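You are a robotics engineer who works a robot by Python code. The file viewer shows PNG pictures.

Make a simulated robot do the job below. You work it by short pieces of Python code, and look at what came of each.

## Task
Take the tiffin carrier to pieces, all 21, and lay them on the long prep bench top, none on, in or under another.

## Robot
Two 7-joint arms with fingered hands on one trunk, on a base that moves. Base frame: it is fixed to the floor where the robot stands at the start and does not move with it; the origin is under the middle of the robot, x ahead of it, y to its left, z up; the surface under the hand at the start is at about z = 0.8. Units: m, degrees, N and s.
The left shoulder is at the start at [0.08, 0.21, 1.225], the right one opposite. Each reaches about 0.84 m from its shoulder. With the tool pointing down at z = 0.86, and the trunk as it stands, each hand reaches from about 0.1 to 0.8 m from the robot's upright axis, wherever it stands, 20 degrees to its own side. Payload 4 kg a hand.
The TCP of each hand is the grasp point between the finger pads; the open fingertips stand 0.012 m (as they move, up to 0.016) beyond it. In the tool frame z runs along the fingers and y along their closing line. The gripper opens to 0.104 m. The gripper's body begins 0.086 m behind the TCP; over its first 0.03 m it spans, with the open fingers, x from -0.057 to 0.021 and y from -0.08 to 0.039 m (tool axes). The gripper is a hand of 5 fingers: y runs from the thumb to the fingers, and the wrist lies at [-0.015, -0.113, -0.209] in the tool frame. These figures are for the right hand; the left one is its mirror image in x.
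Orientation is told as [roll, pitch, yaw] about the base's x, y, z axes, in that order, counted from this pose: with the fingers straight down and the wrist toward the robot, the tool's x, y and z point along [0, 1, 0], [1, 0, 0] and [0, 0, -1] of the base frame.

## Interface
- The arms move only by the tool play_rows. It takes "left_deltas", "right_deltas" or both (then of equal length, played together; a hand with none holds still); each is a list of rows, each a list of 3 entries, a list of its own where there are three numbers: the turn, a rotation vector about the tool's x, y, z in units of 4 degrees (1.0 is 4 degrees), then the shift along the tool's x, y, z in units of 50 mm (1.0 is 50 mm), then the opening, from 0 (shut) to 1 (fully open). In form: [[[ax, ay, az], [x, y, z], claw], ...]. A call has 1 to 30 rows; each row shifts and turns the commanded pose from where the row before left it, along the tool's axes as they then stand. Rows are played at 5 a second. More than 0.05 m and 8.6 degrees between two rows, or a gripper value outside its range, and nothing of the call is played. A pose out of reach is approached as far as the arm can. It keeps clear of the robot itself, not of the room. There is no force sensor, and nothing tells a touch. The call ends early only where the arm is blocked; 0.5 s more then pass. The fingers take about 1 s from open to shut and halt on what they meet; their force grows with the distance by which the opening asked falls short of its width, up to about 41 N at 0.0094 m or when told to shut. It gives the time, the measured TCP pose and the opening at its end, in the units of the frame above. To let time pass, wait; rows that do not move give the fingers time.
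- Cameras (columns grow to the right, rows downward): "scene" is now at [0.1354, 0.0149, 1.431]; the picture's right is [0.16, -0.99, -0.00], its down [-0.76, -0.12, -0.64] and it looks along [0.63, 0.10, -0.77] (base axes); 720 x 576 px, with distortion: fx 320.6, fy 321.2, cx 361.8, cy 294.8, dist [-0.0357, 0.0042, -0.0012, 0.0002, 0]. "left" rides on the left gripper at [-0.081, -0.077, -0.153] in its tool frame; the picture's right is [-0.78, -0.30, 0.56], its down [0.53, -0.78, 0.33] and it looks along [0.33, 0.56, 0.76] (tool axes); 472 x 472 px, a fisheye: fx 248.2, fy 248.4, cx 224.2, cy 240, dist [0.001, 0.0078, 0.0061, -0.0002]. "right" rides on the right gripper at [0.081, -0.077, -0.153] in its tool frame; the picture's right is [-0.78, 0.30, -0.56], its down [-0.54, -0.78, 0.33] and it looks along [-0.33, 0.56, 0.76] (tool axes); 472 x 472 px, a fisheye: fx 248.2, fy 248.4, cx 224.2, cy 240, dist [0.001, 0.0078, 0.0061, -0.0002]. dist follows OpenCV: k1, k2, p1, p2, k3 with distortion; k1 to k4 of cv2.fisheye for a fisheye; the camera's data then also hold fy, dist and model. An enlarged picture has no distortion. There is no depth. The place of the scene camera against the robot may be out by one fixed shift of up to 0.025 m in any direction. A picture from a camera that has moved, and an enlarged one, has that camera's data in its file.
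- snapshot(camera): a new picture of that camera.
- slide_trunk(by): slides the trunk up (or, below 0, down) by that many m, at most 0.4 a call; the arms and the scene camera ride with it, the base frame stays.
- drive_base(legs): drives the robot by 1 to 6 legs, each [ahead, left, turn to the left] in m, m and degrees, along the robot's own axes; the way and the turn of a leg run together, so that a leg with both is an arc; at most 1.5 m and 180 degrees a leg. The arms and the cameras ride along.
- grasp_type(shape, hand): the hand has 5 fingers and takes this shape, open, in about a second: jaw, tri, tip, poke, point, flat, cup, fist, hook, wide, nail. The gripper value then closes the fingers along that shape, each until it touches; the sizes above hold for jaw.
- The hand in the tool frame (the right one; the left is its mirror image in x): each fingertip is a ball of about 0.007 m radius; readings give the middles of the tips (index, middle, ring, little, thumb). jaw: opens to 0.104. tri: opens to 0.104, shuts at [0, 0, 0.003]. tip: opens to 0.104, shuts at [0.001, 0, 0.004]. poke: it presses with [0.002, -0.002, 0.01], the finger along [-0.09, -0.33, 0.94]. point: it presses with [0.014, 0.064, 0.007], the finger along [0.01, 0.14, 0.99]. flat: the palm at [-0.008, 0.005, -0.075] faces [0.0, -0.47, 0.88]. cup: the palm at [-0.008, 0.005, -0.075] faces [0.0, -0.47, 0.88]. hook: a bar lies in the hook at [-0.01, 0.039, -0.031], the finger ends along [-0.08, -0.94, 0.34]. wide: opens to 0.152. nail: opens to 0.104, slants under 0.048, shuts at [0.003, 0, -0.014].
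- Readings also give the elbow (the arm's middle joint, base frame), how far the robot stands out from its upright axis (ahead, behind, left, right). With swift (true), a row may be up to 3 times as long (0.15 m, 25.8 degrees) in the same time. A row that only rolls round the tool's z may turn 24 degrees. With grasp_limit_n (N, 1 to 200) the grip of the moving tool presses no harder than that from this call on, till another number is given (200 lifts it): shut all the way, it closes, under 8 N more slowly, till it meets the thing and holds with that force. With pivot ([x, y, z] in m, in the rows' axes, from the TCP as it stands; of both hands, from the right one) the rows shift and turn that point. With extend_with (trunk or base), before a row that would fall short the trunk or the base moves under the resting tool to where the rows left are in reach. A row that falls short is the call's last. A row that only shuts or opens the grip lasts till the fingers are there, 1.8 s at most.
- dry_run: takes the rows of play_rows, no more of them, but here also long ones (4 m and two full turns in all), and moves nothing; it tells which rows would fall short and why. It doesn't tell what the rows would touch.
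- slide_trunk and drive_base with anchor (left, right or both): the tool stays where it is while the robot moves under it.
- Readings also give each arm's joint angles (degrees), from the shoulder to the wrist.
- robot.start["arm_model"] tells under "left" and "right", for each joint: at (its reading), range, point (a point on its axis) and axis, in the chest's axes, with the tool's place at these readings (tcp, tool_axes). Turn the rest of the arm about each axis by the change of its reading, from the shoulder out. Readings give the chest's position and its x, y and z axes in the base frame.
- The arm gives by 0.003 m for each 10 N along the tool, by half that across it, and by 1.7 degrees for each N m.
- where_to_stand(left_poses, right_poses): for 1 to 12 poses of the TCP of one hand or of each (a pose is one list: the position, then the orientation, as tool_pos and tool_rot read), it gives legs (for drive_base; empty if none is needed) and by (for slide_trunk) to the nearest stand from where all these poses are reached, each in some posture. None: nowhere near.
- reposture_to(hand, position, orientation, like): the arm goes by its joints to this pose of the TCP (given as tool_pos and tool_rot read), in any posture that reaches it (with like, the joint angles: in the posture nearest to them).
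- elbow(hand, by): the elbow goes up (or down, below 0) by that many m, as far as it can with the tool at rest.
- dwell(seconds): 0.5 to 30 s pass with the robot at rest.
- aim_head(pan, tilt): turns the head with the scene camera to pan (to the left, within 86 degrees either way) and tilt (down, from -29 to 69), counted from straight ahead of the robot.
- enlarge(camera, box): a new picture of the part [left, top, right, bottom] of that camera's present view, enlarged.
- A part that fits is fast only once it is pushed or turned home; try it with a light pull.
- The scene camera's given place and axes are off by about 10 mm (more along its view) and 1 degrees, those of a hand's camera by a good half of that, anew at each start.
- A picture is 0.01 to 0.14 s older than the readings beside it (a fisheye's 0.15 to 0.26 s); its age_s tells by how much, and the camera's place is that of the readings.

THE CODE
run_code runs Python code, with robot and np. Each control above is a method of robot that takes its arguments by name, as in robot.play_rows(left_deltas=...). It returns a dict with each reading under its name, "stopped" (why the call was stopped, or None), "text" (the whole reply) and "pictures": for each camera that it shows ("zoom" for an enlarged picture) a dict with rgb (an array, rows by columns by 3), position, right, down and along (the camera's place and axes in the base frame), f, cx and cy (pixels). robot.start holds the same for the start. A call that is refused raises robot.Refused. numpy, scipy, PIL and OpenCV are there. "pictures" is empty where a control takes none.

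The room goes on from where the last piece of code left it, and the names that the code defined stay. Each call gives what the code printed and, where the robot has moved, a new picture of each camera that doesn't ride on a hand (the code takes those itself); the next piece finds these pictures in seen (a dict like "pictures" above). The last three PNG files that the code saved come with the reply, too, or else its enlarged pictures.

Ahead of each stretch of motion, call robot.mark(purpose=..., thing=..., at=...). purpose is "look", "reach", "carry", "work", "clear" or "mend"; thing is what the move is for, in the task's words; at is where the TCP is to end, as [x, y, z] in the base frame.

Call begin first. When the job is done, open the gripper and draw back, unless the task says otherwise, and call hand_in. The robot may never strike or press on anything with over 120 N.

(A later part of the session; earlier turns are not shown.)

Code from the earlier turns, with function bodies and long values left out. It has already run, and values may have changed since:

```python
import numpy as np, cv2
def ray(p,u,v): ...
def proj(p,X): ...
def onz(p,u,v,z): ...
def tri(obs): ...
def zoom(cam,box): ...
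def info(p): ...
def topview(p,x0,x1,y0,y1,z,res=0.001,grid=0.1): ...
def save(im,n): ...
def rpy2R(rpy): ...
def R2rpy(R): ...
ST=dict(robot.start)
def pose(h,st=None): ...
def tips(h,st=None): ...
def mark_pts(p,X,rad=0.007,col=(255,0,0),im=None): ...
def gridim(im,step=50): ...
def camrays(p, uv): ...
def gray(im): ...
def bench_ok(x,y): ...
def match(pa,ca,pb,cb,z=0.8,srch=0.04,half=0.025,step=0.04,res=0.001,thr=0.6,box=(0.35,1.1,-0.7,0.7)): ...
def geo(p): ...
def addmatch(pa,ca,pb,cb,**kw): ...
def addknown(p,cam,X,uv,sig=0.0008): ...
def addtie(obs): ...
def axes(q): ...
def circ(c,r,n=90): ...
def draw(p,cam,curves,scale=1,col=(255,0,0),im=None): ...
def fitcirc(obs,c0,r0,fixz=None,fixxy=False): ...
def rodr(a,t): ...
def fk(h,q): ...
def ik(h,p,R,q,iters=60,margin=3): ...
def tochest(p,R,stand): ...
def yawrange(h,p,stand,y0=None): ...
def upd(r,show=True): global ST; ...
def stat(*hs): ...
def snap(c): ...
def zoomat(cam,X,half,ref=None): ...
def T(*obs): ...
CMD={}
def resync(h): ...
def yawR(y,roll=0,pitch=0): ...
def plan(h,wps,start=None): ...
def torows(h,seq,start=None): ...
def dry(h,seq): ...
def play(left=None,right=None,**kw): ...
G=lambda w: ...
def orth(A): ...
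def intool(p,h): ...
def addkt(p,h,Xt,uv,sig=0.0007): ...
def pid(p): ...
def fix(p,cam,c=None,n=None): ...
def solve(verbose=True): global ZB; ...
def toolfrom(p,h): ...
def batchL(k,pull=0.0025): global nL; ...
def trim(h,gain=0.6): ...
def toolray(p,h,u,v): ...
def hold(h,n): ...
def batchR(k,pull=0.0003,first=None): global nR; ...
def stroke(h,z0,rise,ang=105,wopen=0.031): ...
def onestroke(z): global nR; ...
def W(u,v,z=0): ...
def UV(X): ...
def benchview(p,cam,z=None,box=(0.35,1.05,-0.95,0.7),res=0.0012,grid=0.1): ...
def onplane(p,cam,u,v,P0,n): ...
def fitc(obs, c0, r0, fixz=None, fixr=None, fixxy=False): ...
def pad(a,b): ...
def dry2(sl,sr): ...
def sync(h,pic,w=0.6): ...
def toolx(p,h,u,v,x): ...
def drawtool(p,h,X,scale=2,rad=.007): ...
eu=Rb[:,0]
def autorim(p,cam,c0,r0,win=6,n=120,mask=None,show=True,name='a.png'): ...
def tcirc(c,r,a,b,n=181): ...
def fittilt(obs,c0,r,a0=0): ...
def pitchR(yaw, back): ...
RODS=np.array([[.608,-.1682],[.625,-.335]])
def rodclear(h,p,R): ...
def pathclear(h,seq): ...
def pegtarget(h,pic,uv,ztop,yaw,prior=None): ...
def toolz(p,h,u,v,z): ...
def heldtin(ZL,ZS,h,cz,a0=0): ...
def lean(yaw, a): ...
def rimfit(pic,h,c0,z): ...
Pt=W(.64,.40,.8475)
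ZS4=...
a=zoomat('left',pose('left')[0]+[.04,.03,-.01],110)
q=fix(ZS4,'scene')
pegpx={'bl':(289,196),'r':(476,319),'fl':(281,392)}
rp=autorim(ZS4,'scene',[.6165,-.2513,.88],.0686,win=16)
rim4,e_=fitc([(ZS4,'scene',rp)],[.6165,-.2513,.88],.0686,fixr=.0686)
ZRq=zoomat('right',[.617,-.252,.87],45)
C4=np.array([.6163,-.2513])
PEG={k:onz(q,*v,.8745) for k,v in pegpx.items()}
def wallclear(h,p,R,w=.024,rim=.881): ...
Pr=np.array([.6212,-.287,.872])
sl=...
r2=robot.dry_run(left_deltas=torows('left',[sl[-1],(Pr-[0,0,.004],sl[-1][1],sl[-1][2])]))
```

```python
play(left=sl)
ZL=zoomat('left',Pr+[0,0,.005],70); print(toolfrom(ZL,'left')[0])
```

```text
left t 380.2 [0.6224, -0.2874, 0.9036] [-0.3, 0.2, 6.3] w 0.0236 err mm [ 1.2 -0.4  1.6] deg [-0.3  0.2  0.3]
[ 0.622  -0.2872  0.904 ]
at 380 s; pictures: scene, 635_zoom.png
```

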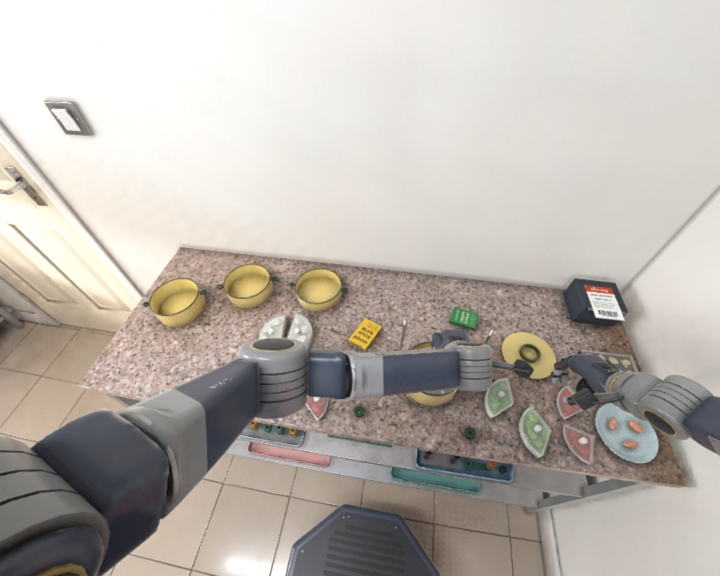

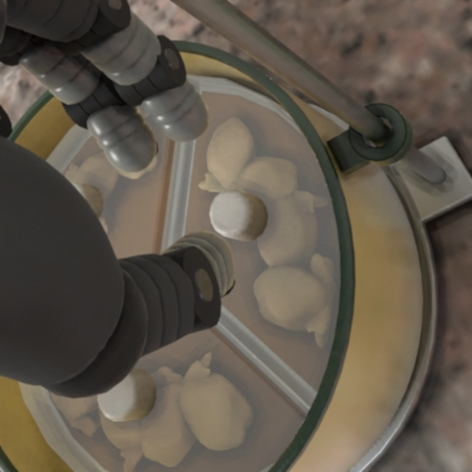

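```python
print(T((ZL,'left',229,214),(ZS4,'scene',*pegpx['r'])),T((ZL,'left',229,214),(ZRq,'right',347,419)),T((ZL,'left',229,214),(ZS4,'scene',*pegpx['r']),(ZRq,'right',347,419)))
print(T((ZL,'left',116,395),(ZS4,'scene',*pegpx['fl'])))
c=rimfit(ZL,'left',C4,.88)
pl=autorim(ZL,'left',[*C4,.88],.0686,win=12); print(fitc([(ZL,'left',pl),(ZS4,'scene',rp)],[*C4,.88],.0686,fixr=.0686))
```

```text
(array([ 0.6202, -0.2869,  0.874 ]), [0.0002, 0.0002]) (array([ 0.6239, -0.2834,  0.8658]), [0.0009, 0.0009]) (array([ 0.6216, -0.287 ,  0.8713]), [0.0014, 0.0004, 0.0011])
(array([ 0.5849, -0.2368,  0.8723]), [0.0002, 0.0002])
40 [ 0.6173 -0.2526  0.88    0.0673] 0.0003
(array([ 0.6164, -0.2513,  0.8797,  0.0686]), 0.0017)
at 380 s; pictures: none, as the robot has not moved
```

```python
pp=toolfrom(ZL,'left')[0]; CMD['left'][0]=pp.copy()
X=onz(fix(ZL,'left'),229,214,.8738); X=X+[0,0,-.003]-0.0006*eu
play(left=plan('left',[dict(p=X+[0,0,.012],yaw=6,v=.011),dict(p=X,v=.004),dict(n=1)]))
b=zoomat('left',X,40); ZR=zoomat('right',X,20); print(ST['left_fingertips'],toolfrom(b,'left')[0])
save(drawtool(b,'left',ST['left_fingertips'],2),'a.png'); save(ZR['rgb'],'b.png')
```

```text
left t 381.5 [0.619, -0.288, 0.8698] [-0.3, 0.2, 6.3] w 0.0236 err mm [-0.9 -1.3 -1. ] deg [-0.3  0.2  0.3]
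[[-0.009, 0.0181, 0.0039], [0.009, 0.0193, 0.0043], [0.0247, -0.0068, -0.0548], [0.0364, -0.0083, -0.0603], [-0.0003, -0.02, 0.0038]] [ 0.6186 -0.2876  0.8685]
at 382 s; pictures: scene, a.png, b.png
```

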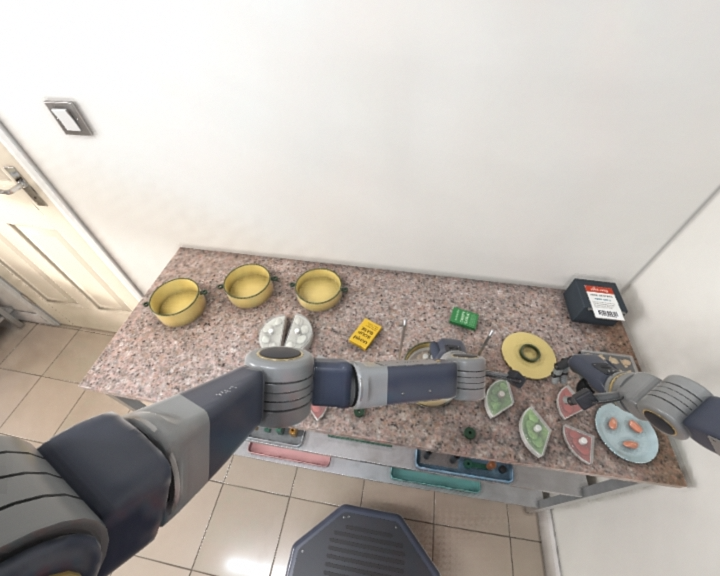

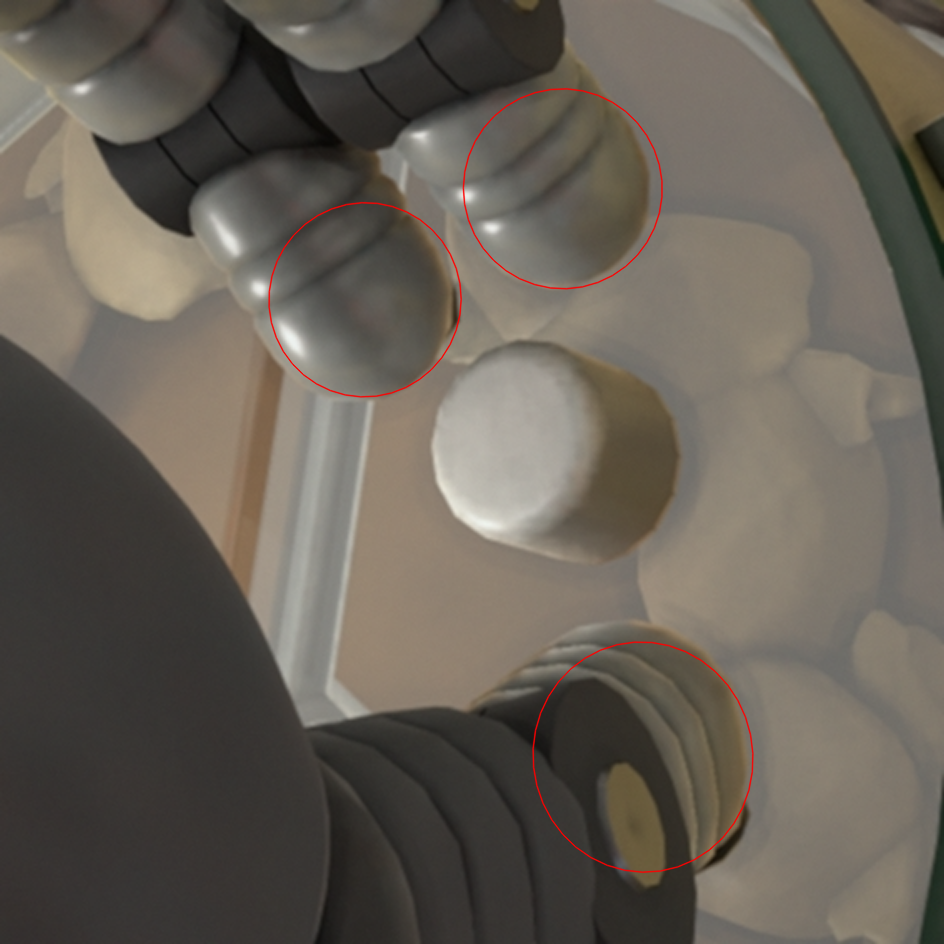

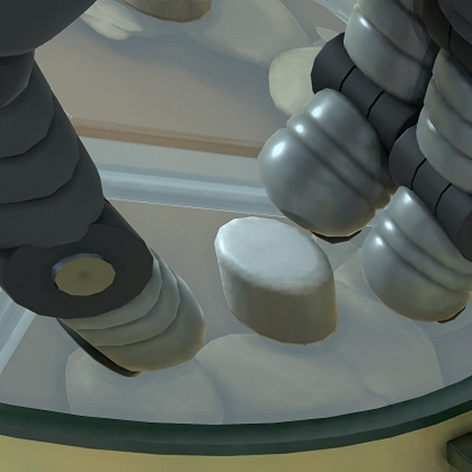

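```python
def pegintool(b,ZR,tipsuv,topL,topR,baseL=None,baseR=None):
    p,R=toolfrom(b,'left'); qR=fix(ZR,'right'); ft=np.array(ST['left_fingertips'])
    def rr(u,v):
        o,d=ray(qR,u,v); return R.T@(o-p),R.T@d
    offs=[]
    for i,uv in tipsuv.items():
        o,d=rr(*uv); e=ft[i]-o; offs.append(e-(e@d)*d)
    off=np.mean(offs,0); print('offsets',np.round(np.array(offs)*1000,1))
    out=[]
    for L_,R_ in((topL,topR),(baseL,baseR)):
        if L_ is None: continue
        rs=[toolray(b,'left',*L_),(rr(*R_)[0]+off,rr(*R_)[1])]
        A=sum(np.eye(3)-np.outer(d,d) for o,d in rs); bb=sum((np.eye(3)-np.outer(d,d))@o for o,d in rs); Xx=np.linalg.solve(A,bb); out.append(Xx)
        print(np.round(Xx*1000,1),round(1000*np.linalg.norm(np.cross(Xx-rs[0][0],rs[0][1])),1))
    return out
o=pegintool(b,ZR,{0:(412,268),1:(312,185),4:(157,325)},(258,219),(275,252),(299,233),(283,306))
for zt in(-.001,-.003): print(zt,toolz(b,'left',258,219,zt),toolz(b,'left',299,233,zt+.012))
```

```text
offsets [[-2.2 -2.1  3.1]
 [-2.3 -1.1  2.5]
 [ 0.2 -3.3  1.6]]
[-0.7  1.7  0.6] 0.1
[-0.4  2.1 12.1] 0.1
-0.001 [-0.0016  0.0011 -0.001 ] [-0.0009  0.0017  0.011 ]
-0.003 [-0.0026  0.0001 -0.003 ] [-0.0019  0.0008  0.009 ]
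at 382 s; pictures: none, as the robot has not moved
```

```python
d=CMD['left'][1]@np.array([-0.0003,0.001,0.0008])
play(left=plan('left',[dict(dp=d,g=G(.019)),dict(g=0),dict(n=2)]),grasp_limit_n=20)
print(ST['left_fingertips']); b=zoomat('left',X,40); ZR=zoomat('right',X,20); save(np.hstack([b['rgb'],ZR['rgb']]),'a.png')
```

```text
left t 382.8 [0.6215, -0.2882, 0.8696] [-0.3, 0.1, 6.3] w 0.0135 err mm [ 0.6 -1.3 -0.4] deg [-0.3  0.1  0.3]
[[-0.008, 0.0114, 0.0031], [0.009, 0.0116, 0.0034], [0.0247, -0.0076, -0.0628], [0.0363, -0.0078, -0.0688], [-0.0003, -0.0082, 0.0001]]
at 383 s; pictures: scene, a.png
```

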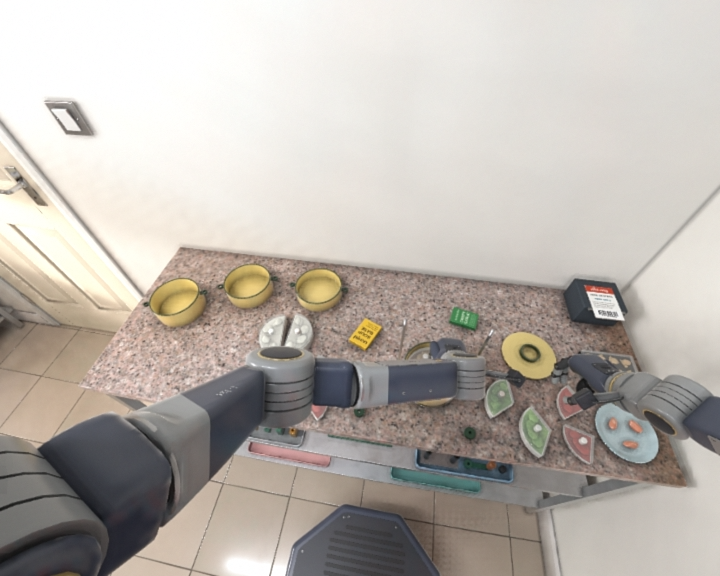

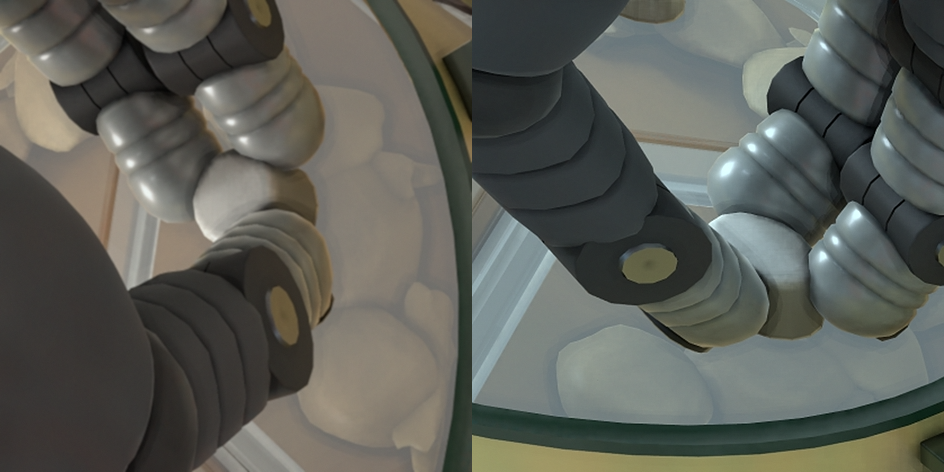

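```python
b=zoomat('left',X,22); ZR=zoomat('right',X,12)
ft=np.array(ST['left_fingertips'])
save(np.hstack([gridim(drawtool(b,'left',ft[[0,1,4]],1)),gridim(ZR['rgb'])]),'a.png')
```

```text
at 383 s; pictures: a.png
```

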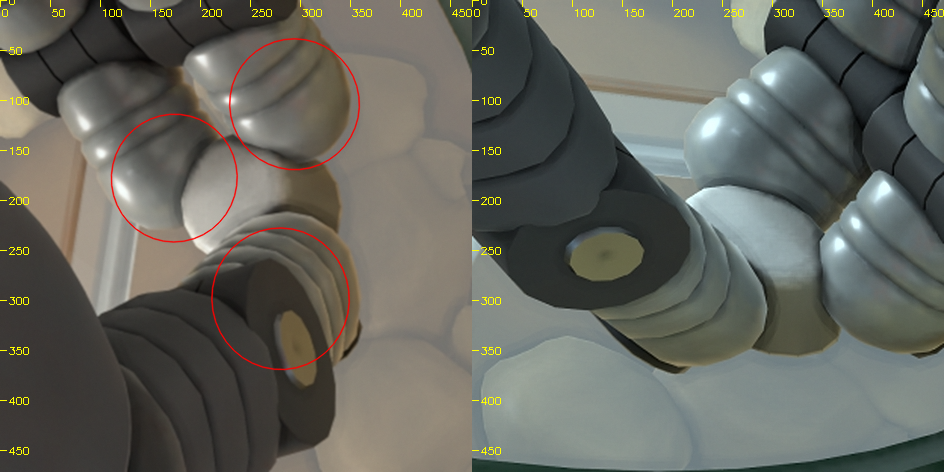

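```python
p0=CMD['left'][0].copy(); P=W(.495,-.213,p0[2]-.0058)
robot.mark(purpose='carry',thing='first deep tub',at=np.round(P,3).tolist())
sl=plan('left',[dict(dp=[0,0,.006]),dict(dp=[0,0.001,.018]),dict(p=[p0[0],p0[1]+.002,.955],v=.031),dict(p=W(.54,-.325,.962),v=.03),dict(p=W(.495,-.27,.958),v=.038),dict(p=W(.495,-.216,.945),v=.03),dict(p=P+[0,0,.025],v=.03),dict(p=P+[0,0,.008]),dict(p=P+[0,0,.002]),dict(p=P)])
print(len(sl),pathclear('left',sl)); dry('left',sl)
# clearance of the tub's corners from the left rod and tin along the way
def tubpts(ang,n=3):
    b_=np.radians(ang); half=np.pi/n; apex=-.0353*np.array([np.cos(b_),np.sin(b_)]); t=np.linspace(-half,half,13)+b_
    arc=apex+.065*np.c_[np.cos(t),np.sin(t)]
    return np.vstack([arc,np.linspace(apex,arc[0],6),np.linspace(apex,arc[-1],6)])
def tubclear(seq,ang0,yaw0,depth=.062):
    out=[]
    for p,R,g in seq:
        yaw=R2rpy(R)[2]; pts=p[:2]+tubpts(ang0+yaw-yaw0)
        rod=min(np.linalg.norm(pts-r_,axis=1).min() for r_ in RODS)-.0025
        rad=np.linalg.norm(pts-C4,axis=1); wall=np.abs(rad-.069).min() if (rad.min()>.069 or rad.max()<.069) else -1
        out.append((round(rod*1000),round((p[2]-depth-.881)*1000),round(wall*1000) if wall>0 else 'over'))
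    return out
print(tubclear(sl,-84,6))
```

```text
15 (0.0239, 15, 1, 0)
every row is in reach
left fingertips at the last pose, as now bent (base frame): [[0.526, -0.169, 0.86], [0.525, -0.152, 0.86], [0.504, -0.138, 0.926], [0.503, -0.127, 0.932], [0.506, -0.164, 0.862]]
[(16, -67, 3), (17, -49, 3), (18, -18, 4), (18, 12, 4), (32, 15, 'over'), (50, 19, 'over'), (62, 17, 'over'), (50, 15, 'over'), (36, 8, 6), (37, 2, 27), (38, -26, 29), (39, -54, 30), (39, -71, 30), (39, -77, 30), (39, -79, 30)]
at 383 s; pictures: scene
```

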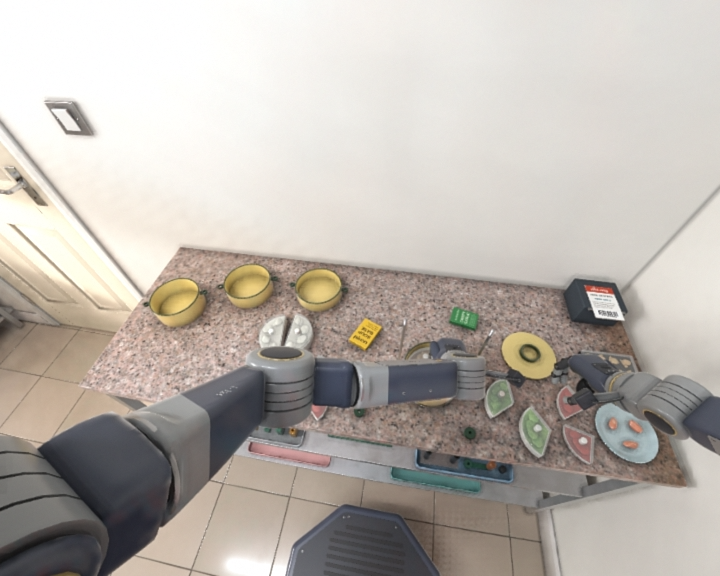

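```python
sl=plan('left',[dict(dp=[0,0,.006]),dict(dp=[0,0.001,.018]),dict(p=[p0[0],p0[1]+.002,.965],v=.036),dict(p=W(.54,-.325,.972),v=.03),dict(p=W(.495,-.27,.968),v=.038),dict(p=W(.495,-.216,.952),v=.03),dict(p=P+[0,0,.025],v=.032),dict(p=P+[0,0,.008]),dict(p=P+[0,0,.002]),dict(p=P)])
play(left=sl); print(len(sl),ST['left_fingertips'])
a=zoomat('left',P,100); b=zoomat('left',P,25); ZS=zoomat('scene',[.57,-.21,.86],50)
save(np.hstack([a['rgb'],b['rgb']]),'a.png'); save(ZS['rgb'],'b.png')
```

```text
left t 386.2 [0.5118, -0.1633, 0.8635] [-0.1, 0.0, 6.3] w 0.0051 err mm [-2.2 -1.4 -0.7] deg [-0.1 -0.   0.3]
15 [[-0.0082, 0.0037, 0.0027], [0.0076, 0.0143, 0.0048], [0.0257, -0.0039, -0.0652], [0.0374, -0.0054, -0.0709], [0.0004, -0.0053, 0.0006]]
at 386 s; pictures: scene, a.png, b.png
```

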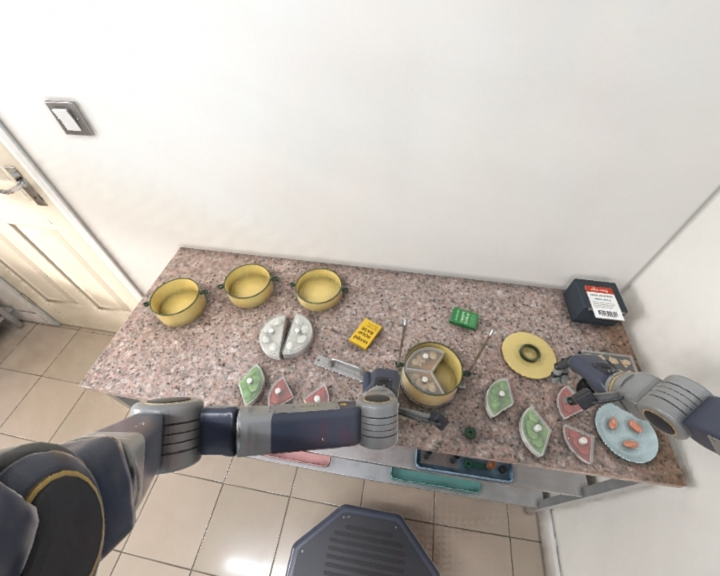

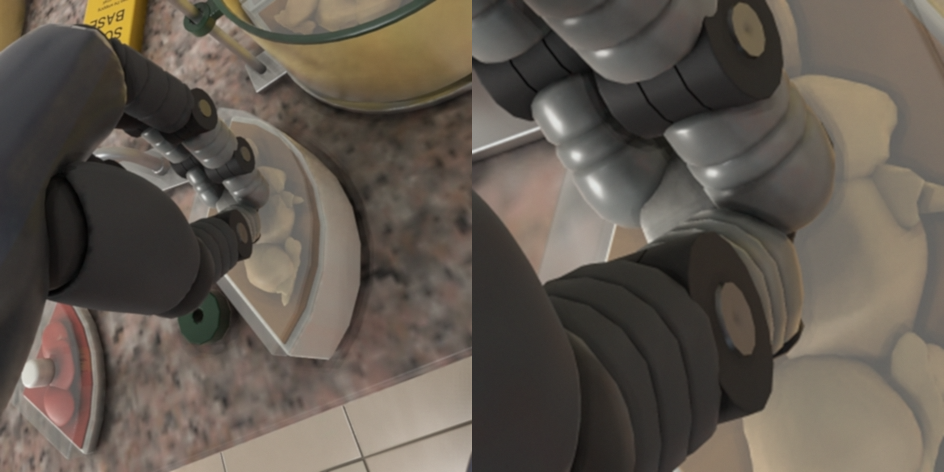

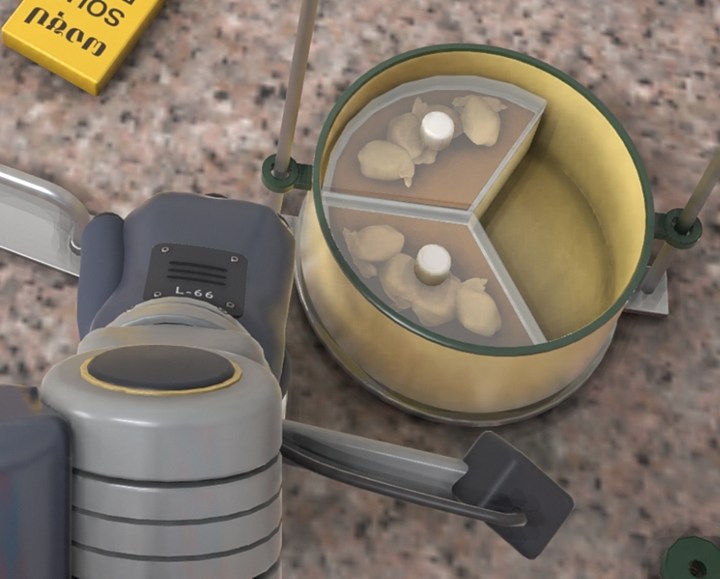

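```python
Pf=onz(fix(ZS,'scene'),433,258,.8735); Pb=onz(fix(ZS,'scene'),437,126,.8735); print(Pf,PEG['fl'],Pb,PEG['bl'])
Pf=np.array([.5845,-.2368,.8735])
robot.mark(purpose='reach',thing='second deep tub',at=np.round(Pf,3).tolist())
sl=plan('left',[dict(g=G(.014),n=2),dict(g=G(.025)),dict(dp=[0,0,.035],v=.018),dict(p=W(.50,-.275,.925),yaw=22,v=.03),dict(p=Pf+[-.01,-.01,.042],yaw=36,g=G(.023),v=.03),dict(p=Pf+[0,0,.030],v=.012),dict(n=1)])
print(len(sl),pathclear('left',sl),rodclear('left',Pf-[0,0,.003],yawR(36))); r=dry('left',sl+plan('left',[dict(p=Pf-[0,0,.004])],start=sl[-1]))
if 'fall short' not in r['text']:
    play(left=sl)
    ZL=zoomat('left',Pf+[0,0,.005],70); ZS5=zoomat('scene',[.55,-.2,.85],50); print(toolfrom(ZL,'left')[0])
```

```text
[ 0.5842 -0.2364  0.8735] [ 0.5837 -0.2367  0.8745] [ 0.6447 -0.2295  0.8735] [ 0.6448 -0.2304  0.8745]
13 (0.0139, 8, 0, 11) (0.0139, 8, 0)
every row is in reach
left fingertips at the last pose, as now bent (base frame): [[0.593, -0.242, 0.866], [0.591, -0.222, 0.863], [0.567, -0.219, 0.933], [0.559, -0.21, 0.939], [0.58, -0.24, 0.867]]
left t 389.9 [0.5847, -0.2356, 0.9018] [0.2, 0.2, 36.0] w 0.0215 err mm [ 0.2  1.2 -1.7] deg [ 0.   0.3 -0. ]
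[ 0.5843 -0.2359  0.9025]
at 390 s; pictures: scene, 666_zoom.png, 668_zoom.png
```

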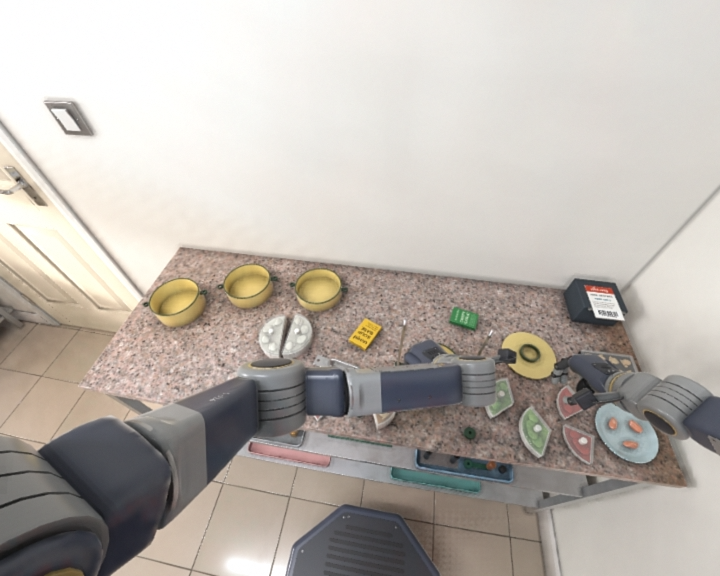

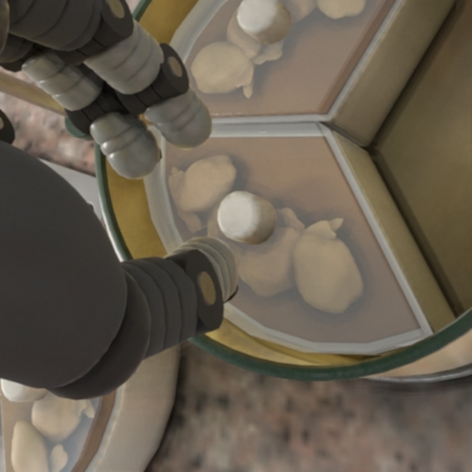

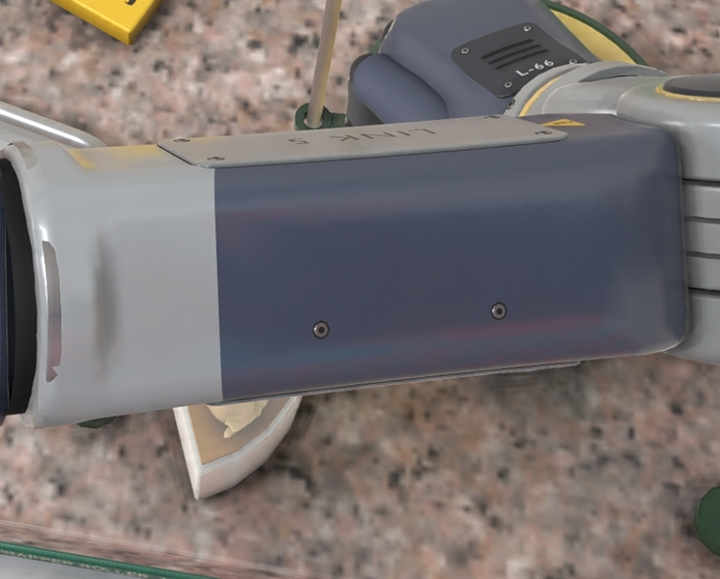

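```python
import inspect
ZL=zoomat('left',Pf,40); ZR=zoomat('right',Pf,40); ZS=zoomat('scene',Pf,60)
save(drawtool(ZL,'left',[[0,0,0]],rad=.002),'a.png'); save(cv2.resize(ZR['rgb'],None,fx=2,fy=2),'b.png'); save(ZS['rgb'],'c.png')
print(ZL['rgb'].shape, proj(fix(ZL,'left'),Pf), toolfrom(ZL,'left')[0], ST['left_grip_width'])
print([k for k in ST.keys()])
```

```text
(472, 472, 3) [[227.2373 220.7986]] [ 0.5843 -0.2359  0.9025] 0.0215
['stopped', 'text', 'time_s', 'left_tool_pos', 'left_tool_rot', 'left_grip_width', 'left_shape', 'left_fingertips', 'left_joint angles', 'left_elbow', 'right_tool_pos', 'right_tool_rot', 'right_grip_width', 'right_shape', 'right_fingertips', 'right_joint angles', 'right_elbow', 'trunk travel left (down, up)', 'robot x, y, heading', 'stands out', 'chest position', 'chest axes', 'head pan, tilt', 'pictures', 'arm_model', "left joints allow a turn about the tool's z of", "right joints allow a turn about the tool's z of"]
at 390 s; pictures: a.png, b.png, c.png
```

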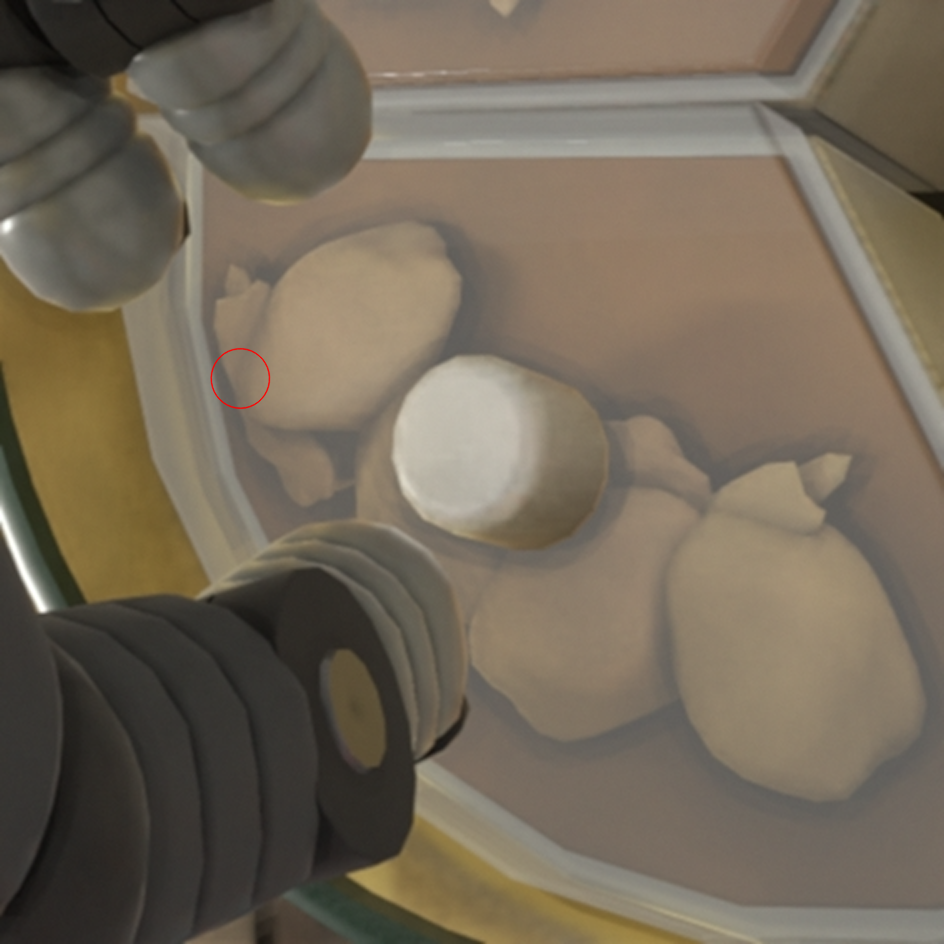

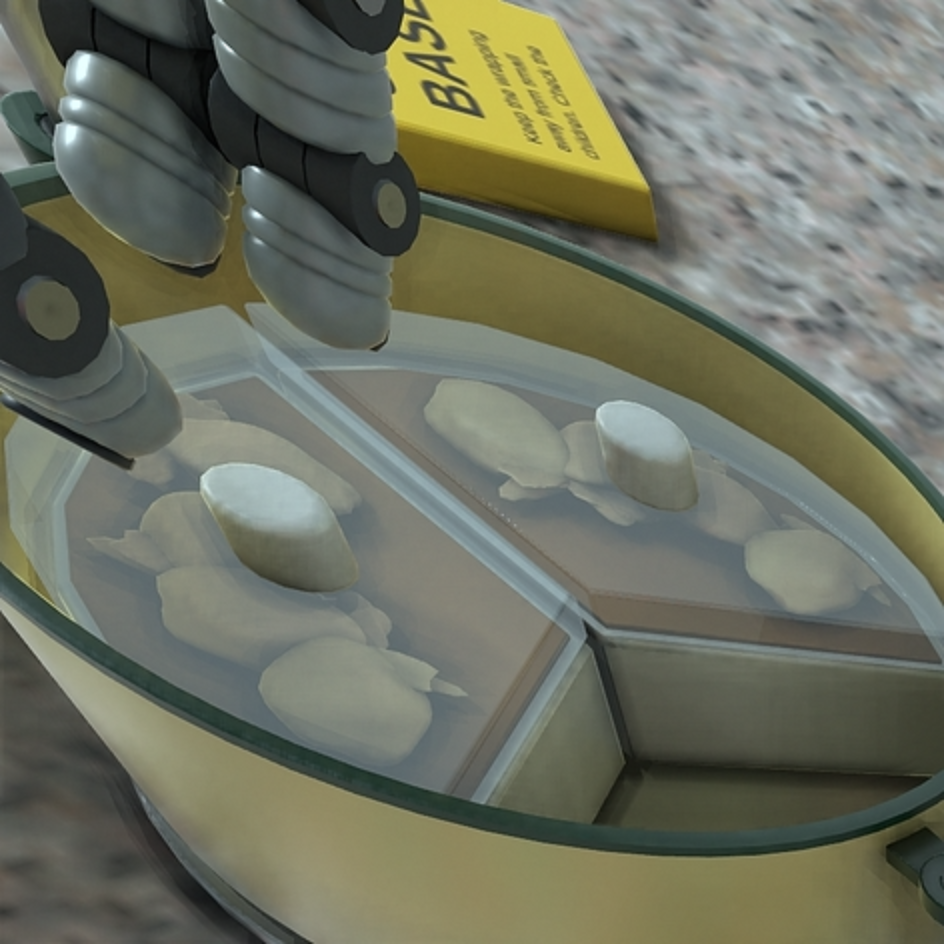

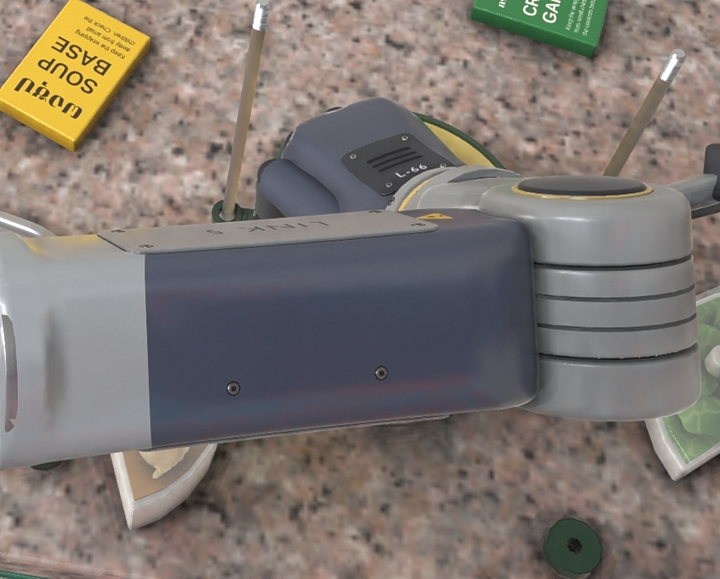

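```python
print(T((ZL,'left',229.5,220),(ZR,'right',131,247)))
for z in(.872,.8738,.876): print(z,onz(fix(ZL,'left'),229.5,220,z),onz(fix(ZR,'right'),131,247,z))
print('bl',[onz(fix(ZR,'right'),317,212,z) for z in(.872,.8738)])
print(ST['left_fingertips'])
X=onz(fix(ZL,'left'),229.5,220,.8738)
R=yawR(36)
p=np.r_[X[:2],.871]-R@np.array([-.001,.0008,0])
print(p,wallclear('left',p,R,.022),rodclear('left',p,R))
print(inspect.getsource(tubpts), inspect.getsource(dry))
```

```text
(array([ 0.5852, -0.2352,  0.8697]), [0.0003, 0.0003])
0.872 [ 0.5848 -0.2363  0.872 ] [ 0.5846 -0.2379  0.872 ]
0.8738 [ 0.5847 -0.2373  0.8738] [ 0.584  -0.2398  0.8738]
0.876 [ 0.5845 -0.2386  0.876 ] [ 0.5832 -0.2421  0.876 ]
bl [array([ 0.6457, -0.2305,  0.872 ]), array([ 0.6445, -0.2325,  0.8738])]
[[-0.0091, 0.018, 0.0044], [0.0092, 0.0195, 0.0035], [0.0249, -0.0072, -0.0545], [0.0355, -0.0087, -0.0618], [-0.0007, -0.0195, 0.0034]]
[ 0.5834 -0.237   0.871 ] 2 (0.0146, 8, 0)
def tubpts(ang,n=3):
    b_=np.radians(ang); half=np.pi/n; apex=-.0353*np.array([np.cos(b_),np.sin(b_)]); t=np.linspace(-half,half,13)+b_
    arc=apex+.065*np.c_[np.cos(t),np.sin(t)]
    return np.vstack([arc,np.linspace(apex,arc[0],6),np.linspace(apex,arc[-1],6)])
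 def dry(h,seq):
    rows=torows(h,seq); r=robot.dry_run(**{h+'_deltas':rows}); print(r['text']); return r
at 390 s; pictures: none, as the robot has not moved
```

```python
sync('left',ZL)
X=np.array([.5847,-.2370,.8738]); p=np.r_[X[:2],.8708]-R@np.array([-.001,.0008,0])
robot.mark(purpose='reach',thing='tub of the tiffin carrier',at=p.round(4).tolist())
play(left=plan('left',[dict(p=p+[0,0,.012],yaw=36,v=.02),dict(p=p,v=.006),dict(n=1)]))
ZL=zoomat('left',X,30); ZR=zoomat('right',X,20)
print(toolfrom(ZL,'left')[0])
save(drawtool(ZL,'left',[[0,0,-.003]],rad=.002),'a.png'); save(cv2.resize(ZR['rgb'],None,fx=2,fy=2),'b.png')
```

```text
left t 390.8 [0.5831, -0.2367, 0.871] [0.1, 0.2, 36.0] w 0.0214 err mm [-0.4 -0.   0.2] deg [-0.   0.2 -0. ]
[ 0.5829 -0.2371  0.8722]
at 391 s; pictures: scene, a.png, b.png
```

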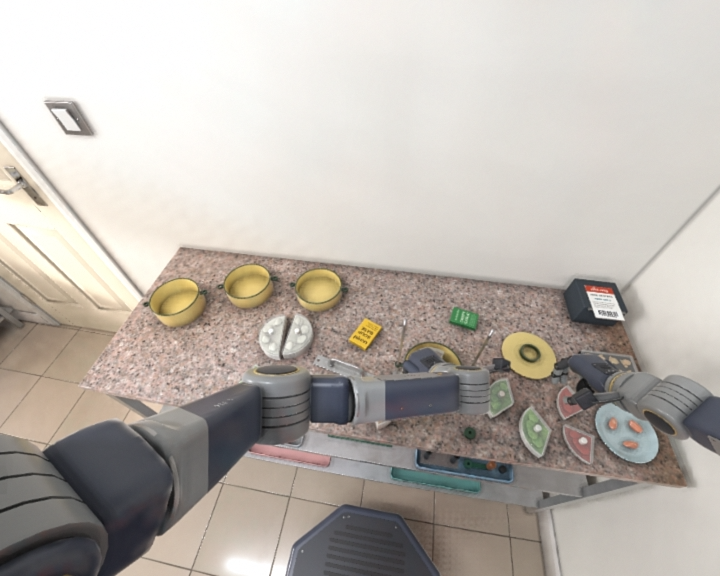

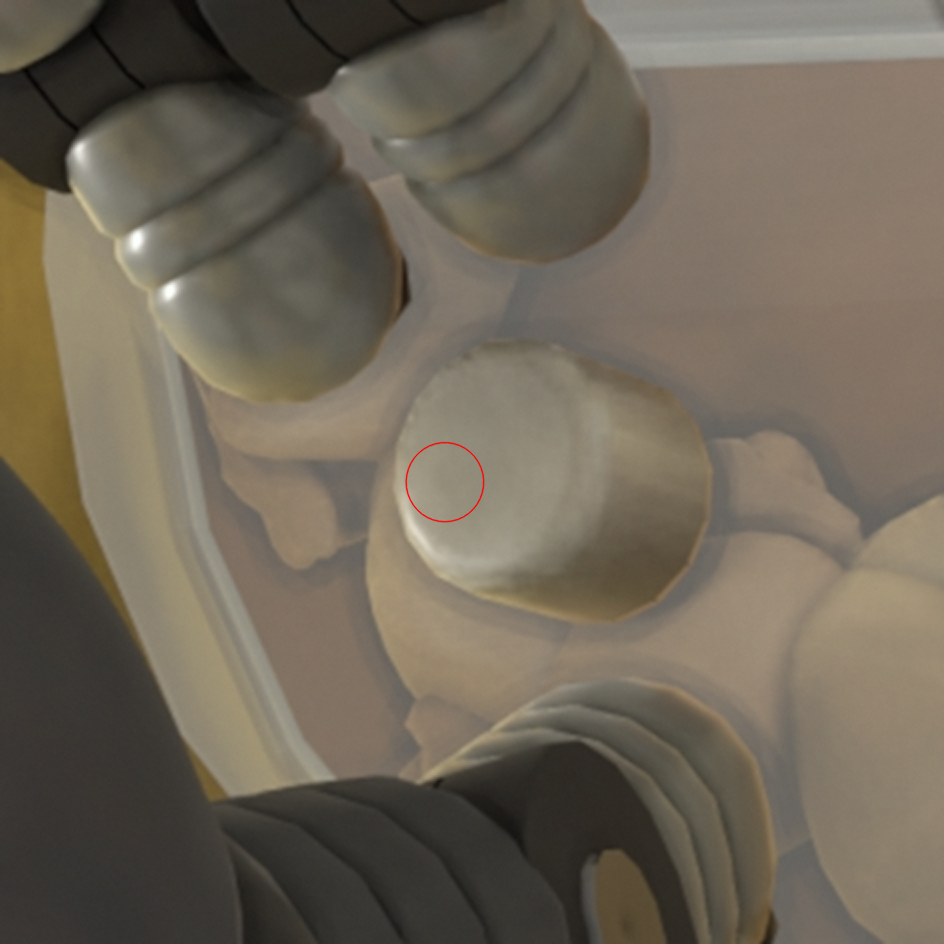

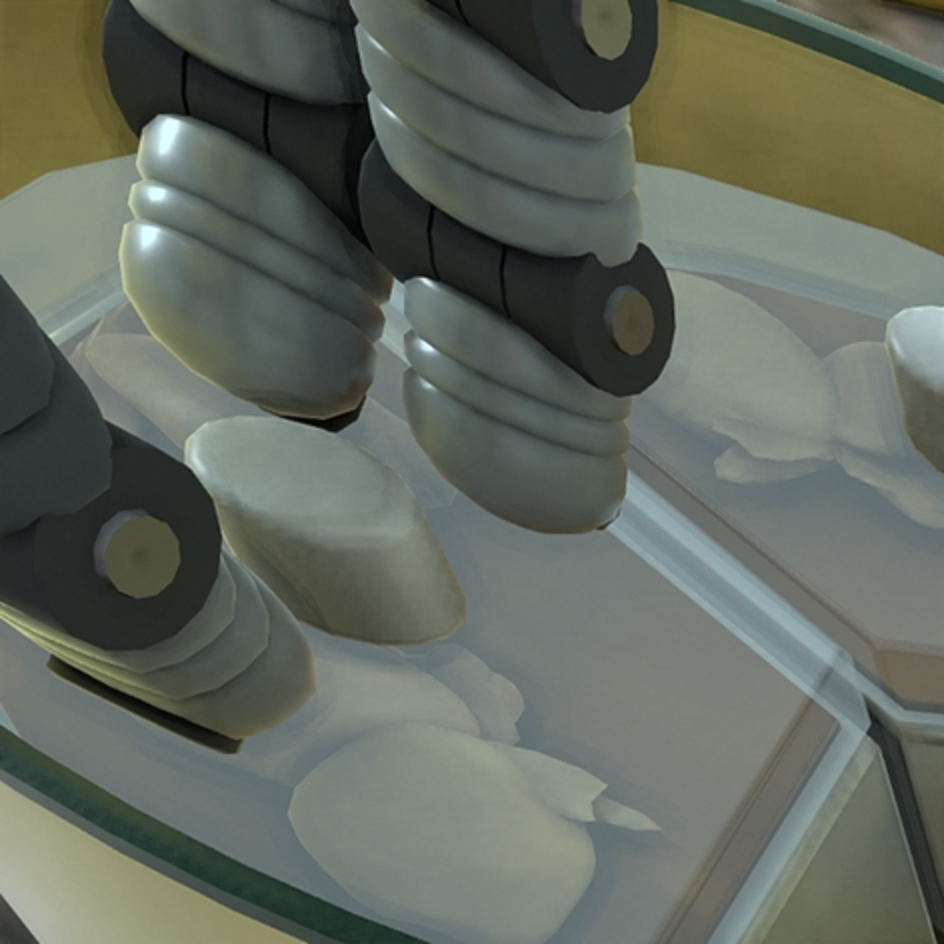

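```python
for z in(-.001,-.002,-.003,-.004): print(z,toolz(ZL,'left',251,230,z), 'base',toolz(ZL,'left',296,247,z+.012))
print(T((ZL,'left',251,230),(ZR,'right',149,238)))
print(ST['left_fingertips'])
# check with two left views
print(toolfrom(ZL,'left')[0],pose('left')[0],CMD['left'][0])
```

```text
-0.001 [-0.0026  0.0003 -0.001 ] base [-0.0011  0.0014  0.011 ]
-0.002 [-0.0031 -0.0002 -0.002 ] base [-0.0016  0.001   0.01  ]
-0.003 [-0.0036 -0.0007 -0.003 ] base [-0.0021  0.0005  0.009 ]
-0.004 [-0.004  -0.0011 -0.004 ] base [-0.0025  0.0001  0.008 ]
(array([ 0.5845, -0.2386,  0.8729]), [0.0003, 0.0003])
[[-0.0091, 0.018, 0.0044], [0.0092, 0.0195, 0.0035], [0.0249, -0.0072, -0.0545], [0.0355, -0.0087, -0.0618], [-0.0007, -0.0195, 0.0034]]
[ 0.5829 -0.2371  0.8722] [ 0.5831 -0.2367  0.871 ] [ 0.5835 -0.2367  0.8708]
at 391 s; pictures: none, as the robot has not moved
```

```python
p0=CMD['left'][0]+R@np.array([-.0012,-.0004,.0008]); print(p0,UV(p0))
def carry_fl(p0):
    zt=0.8705-0.0058+(p0[2]-0.8700)
    tgt=W(.64,.235,zt)
    w=[dict(dp=[0,0,.008],n=1),dict(p=[p0[0],p0[1],.962],v=.03),
       dict(p=W(.505,-.28,.972),v=.03),dict(p=W(.485,-.20,.972),v=.045),
       dict(p=W(.53,-.02,.968),yaw=12,v=.048),dict(p=W(.63,.205,.96),yaw=-22,v=.048),
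       dict(p=W(.64,.235,.925),yaw=-25,v=.048),dict(p=tgt+[0,0,.012],v=.03),dict(p=tgt+[0,0,.003],n=1),dict(p=tgt,n=1)]
    return plan('left',w,start=[p0,R,0.0]),tgt
sq,tgt=carry_fl(p0); print(len(sq),tgt,pathclear('left',sq)); print(tubclear(sq,157,36))
dry('left',[(p0,R,CMD['left'][2])]+sq)
S=snap('scene')
im=benchview(S,'scene',z=.83,box=(.40,.98,-.3,.62),res=.001) if True else None
save(im,'a.png')
```

```text
[ 0.5838 -0.2379  0.87  ] [ 0.5568 -0.2957  0.87  ]
23 [0.613  0.2985 0.8647] (0.0152, 8, 0, 0)
[(16, -65, 4), (16, -37, 4), (16, -9, 4), (16, 19, 4), (27, 24, 'over'), (51, 29, 'over'), (60, 29, 14), (70, 29, 50), (80, 28, 82), (107, 27, 118), (143, 26, 157), (182, 25, 198), (215, 24, 232), (250, 22, 267), (286, 21, 303), (323, 20, 340), (360, 18, 377), (398, 17, 415), (429, -18, 446), (429, -42, 446), (429, -66, 446), (429, -75, 446), (429, -78, 446)]
every row is in reach
left fingertips at the last pose, as now bent (base frame): [[0.626, 0.282, 0.859], [0.634, 0.297, 0.859], [0.617, 0.323, 0.918], [0.621, 0.333, 0.925], [0.596, 0.305, 0.86]]
at 391 s; pictures: scene, a.png
```

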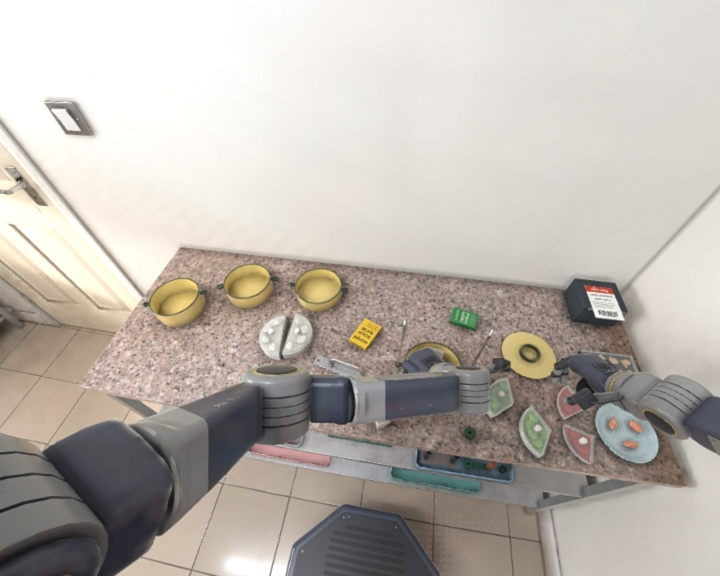

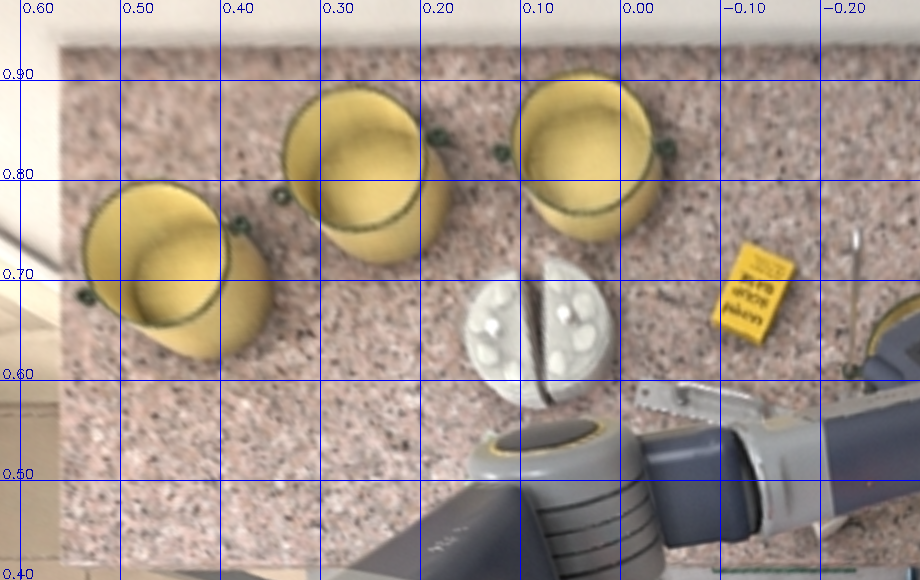

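```python
robot.mark(purpose='reach',thing='tub of the tiffin carrier',at=p0.round(4).tolist())
play(left=plan('left',[dict(p=p0,g=G(.019)),dict(g=0)]),grasp_limit_n=9)
print(ST['left_fingertips'])
ZL=zoomat('left',X,30); ZR=zoomat('right',X,20)
save(drawtool(ZL,'left',[[0,0,-.003]],rad=.002),'a.png'); save(cv2.resize(ZR['rgb'],None,fx=2,fy=2),'b.png')
```

```text
left t 392.0 [0.5843, -0.2391, 0.8694] [0.2, 0.2, 36.0] w 0.015 err mm [ 0.5 -1.2 -0.6] deg [ 0.   0.3 -0. ]
[[-0.0078, 0.012, 0.0031], [0.0092, 0.0131, 0.0014], [0.0251, -0.006, -0.0634], [0.0362, -0.0073, -0.0685], [-0.0001, -0.0096, 0.0002]]
at 392 s; pictures: scene, a.png, b.png
```

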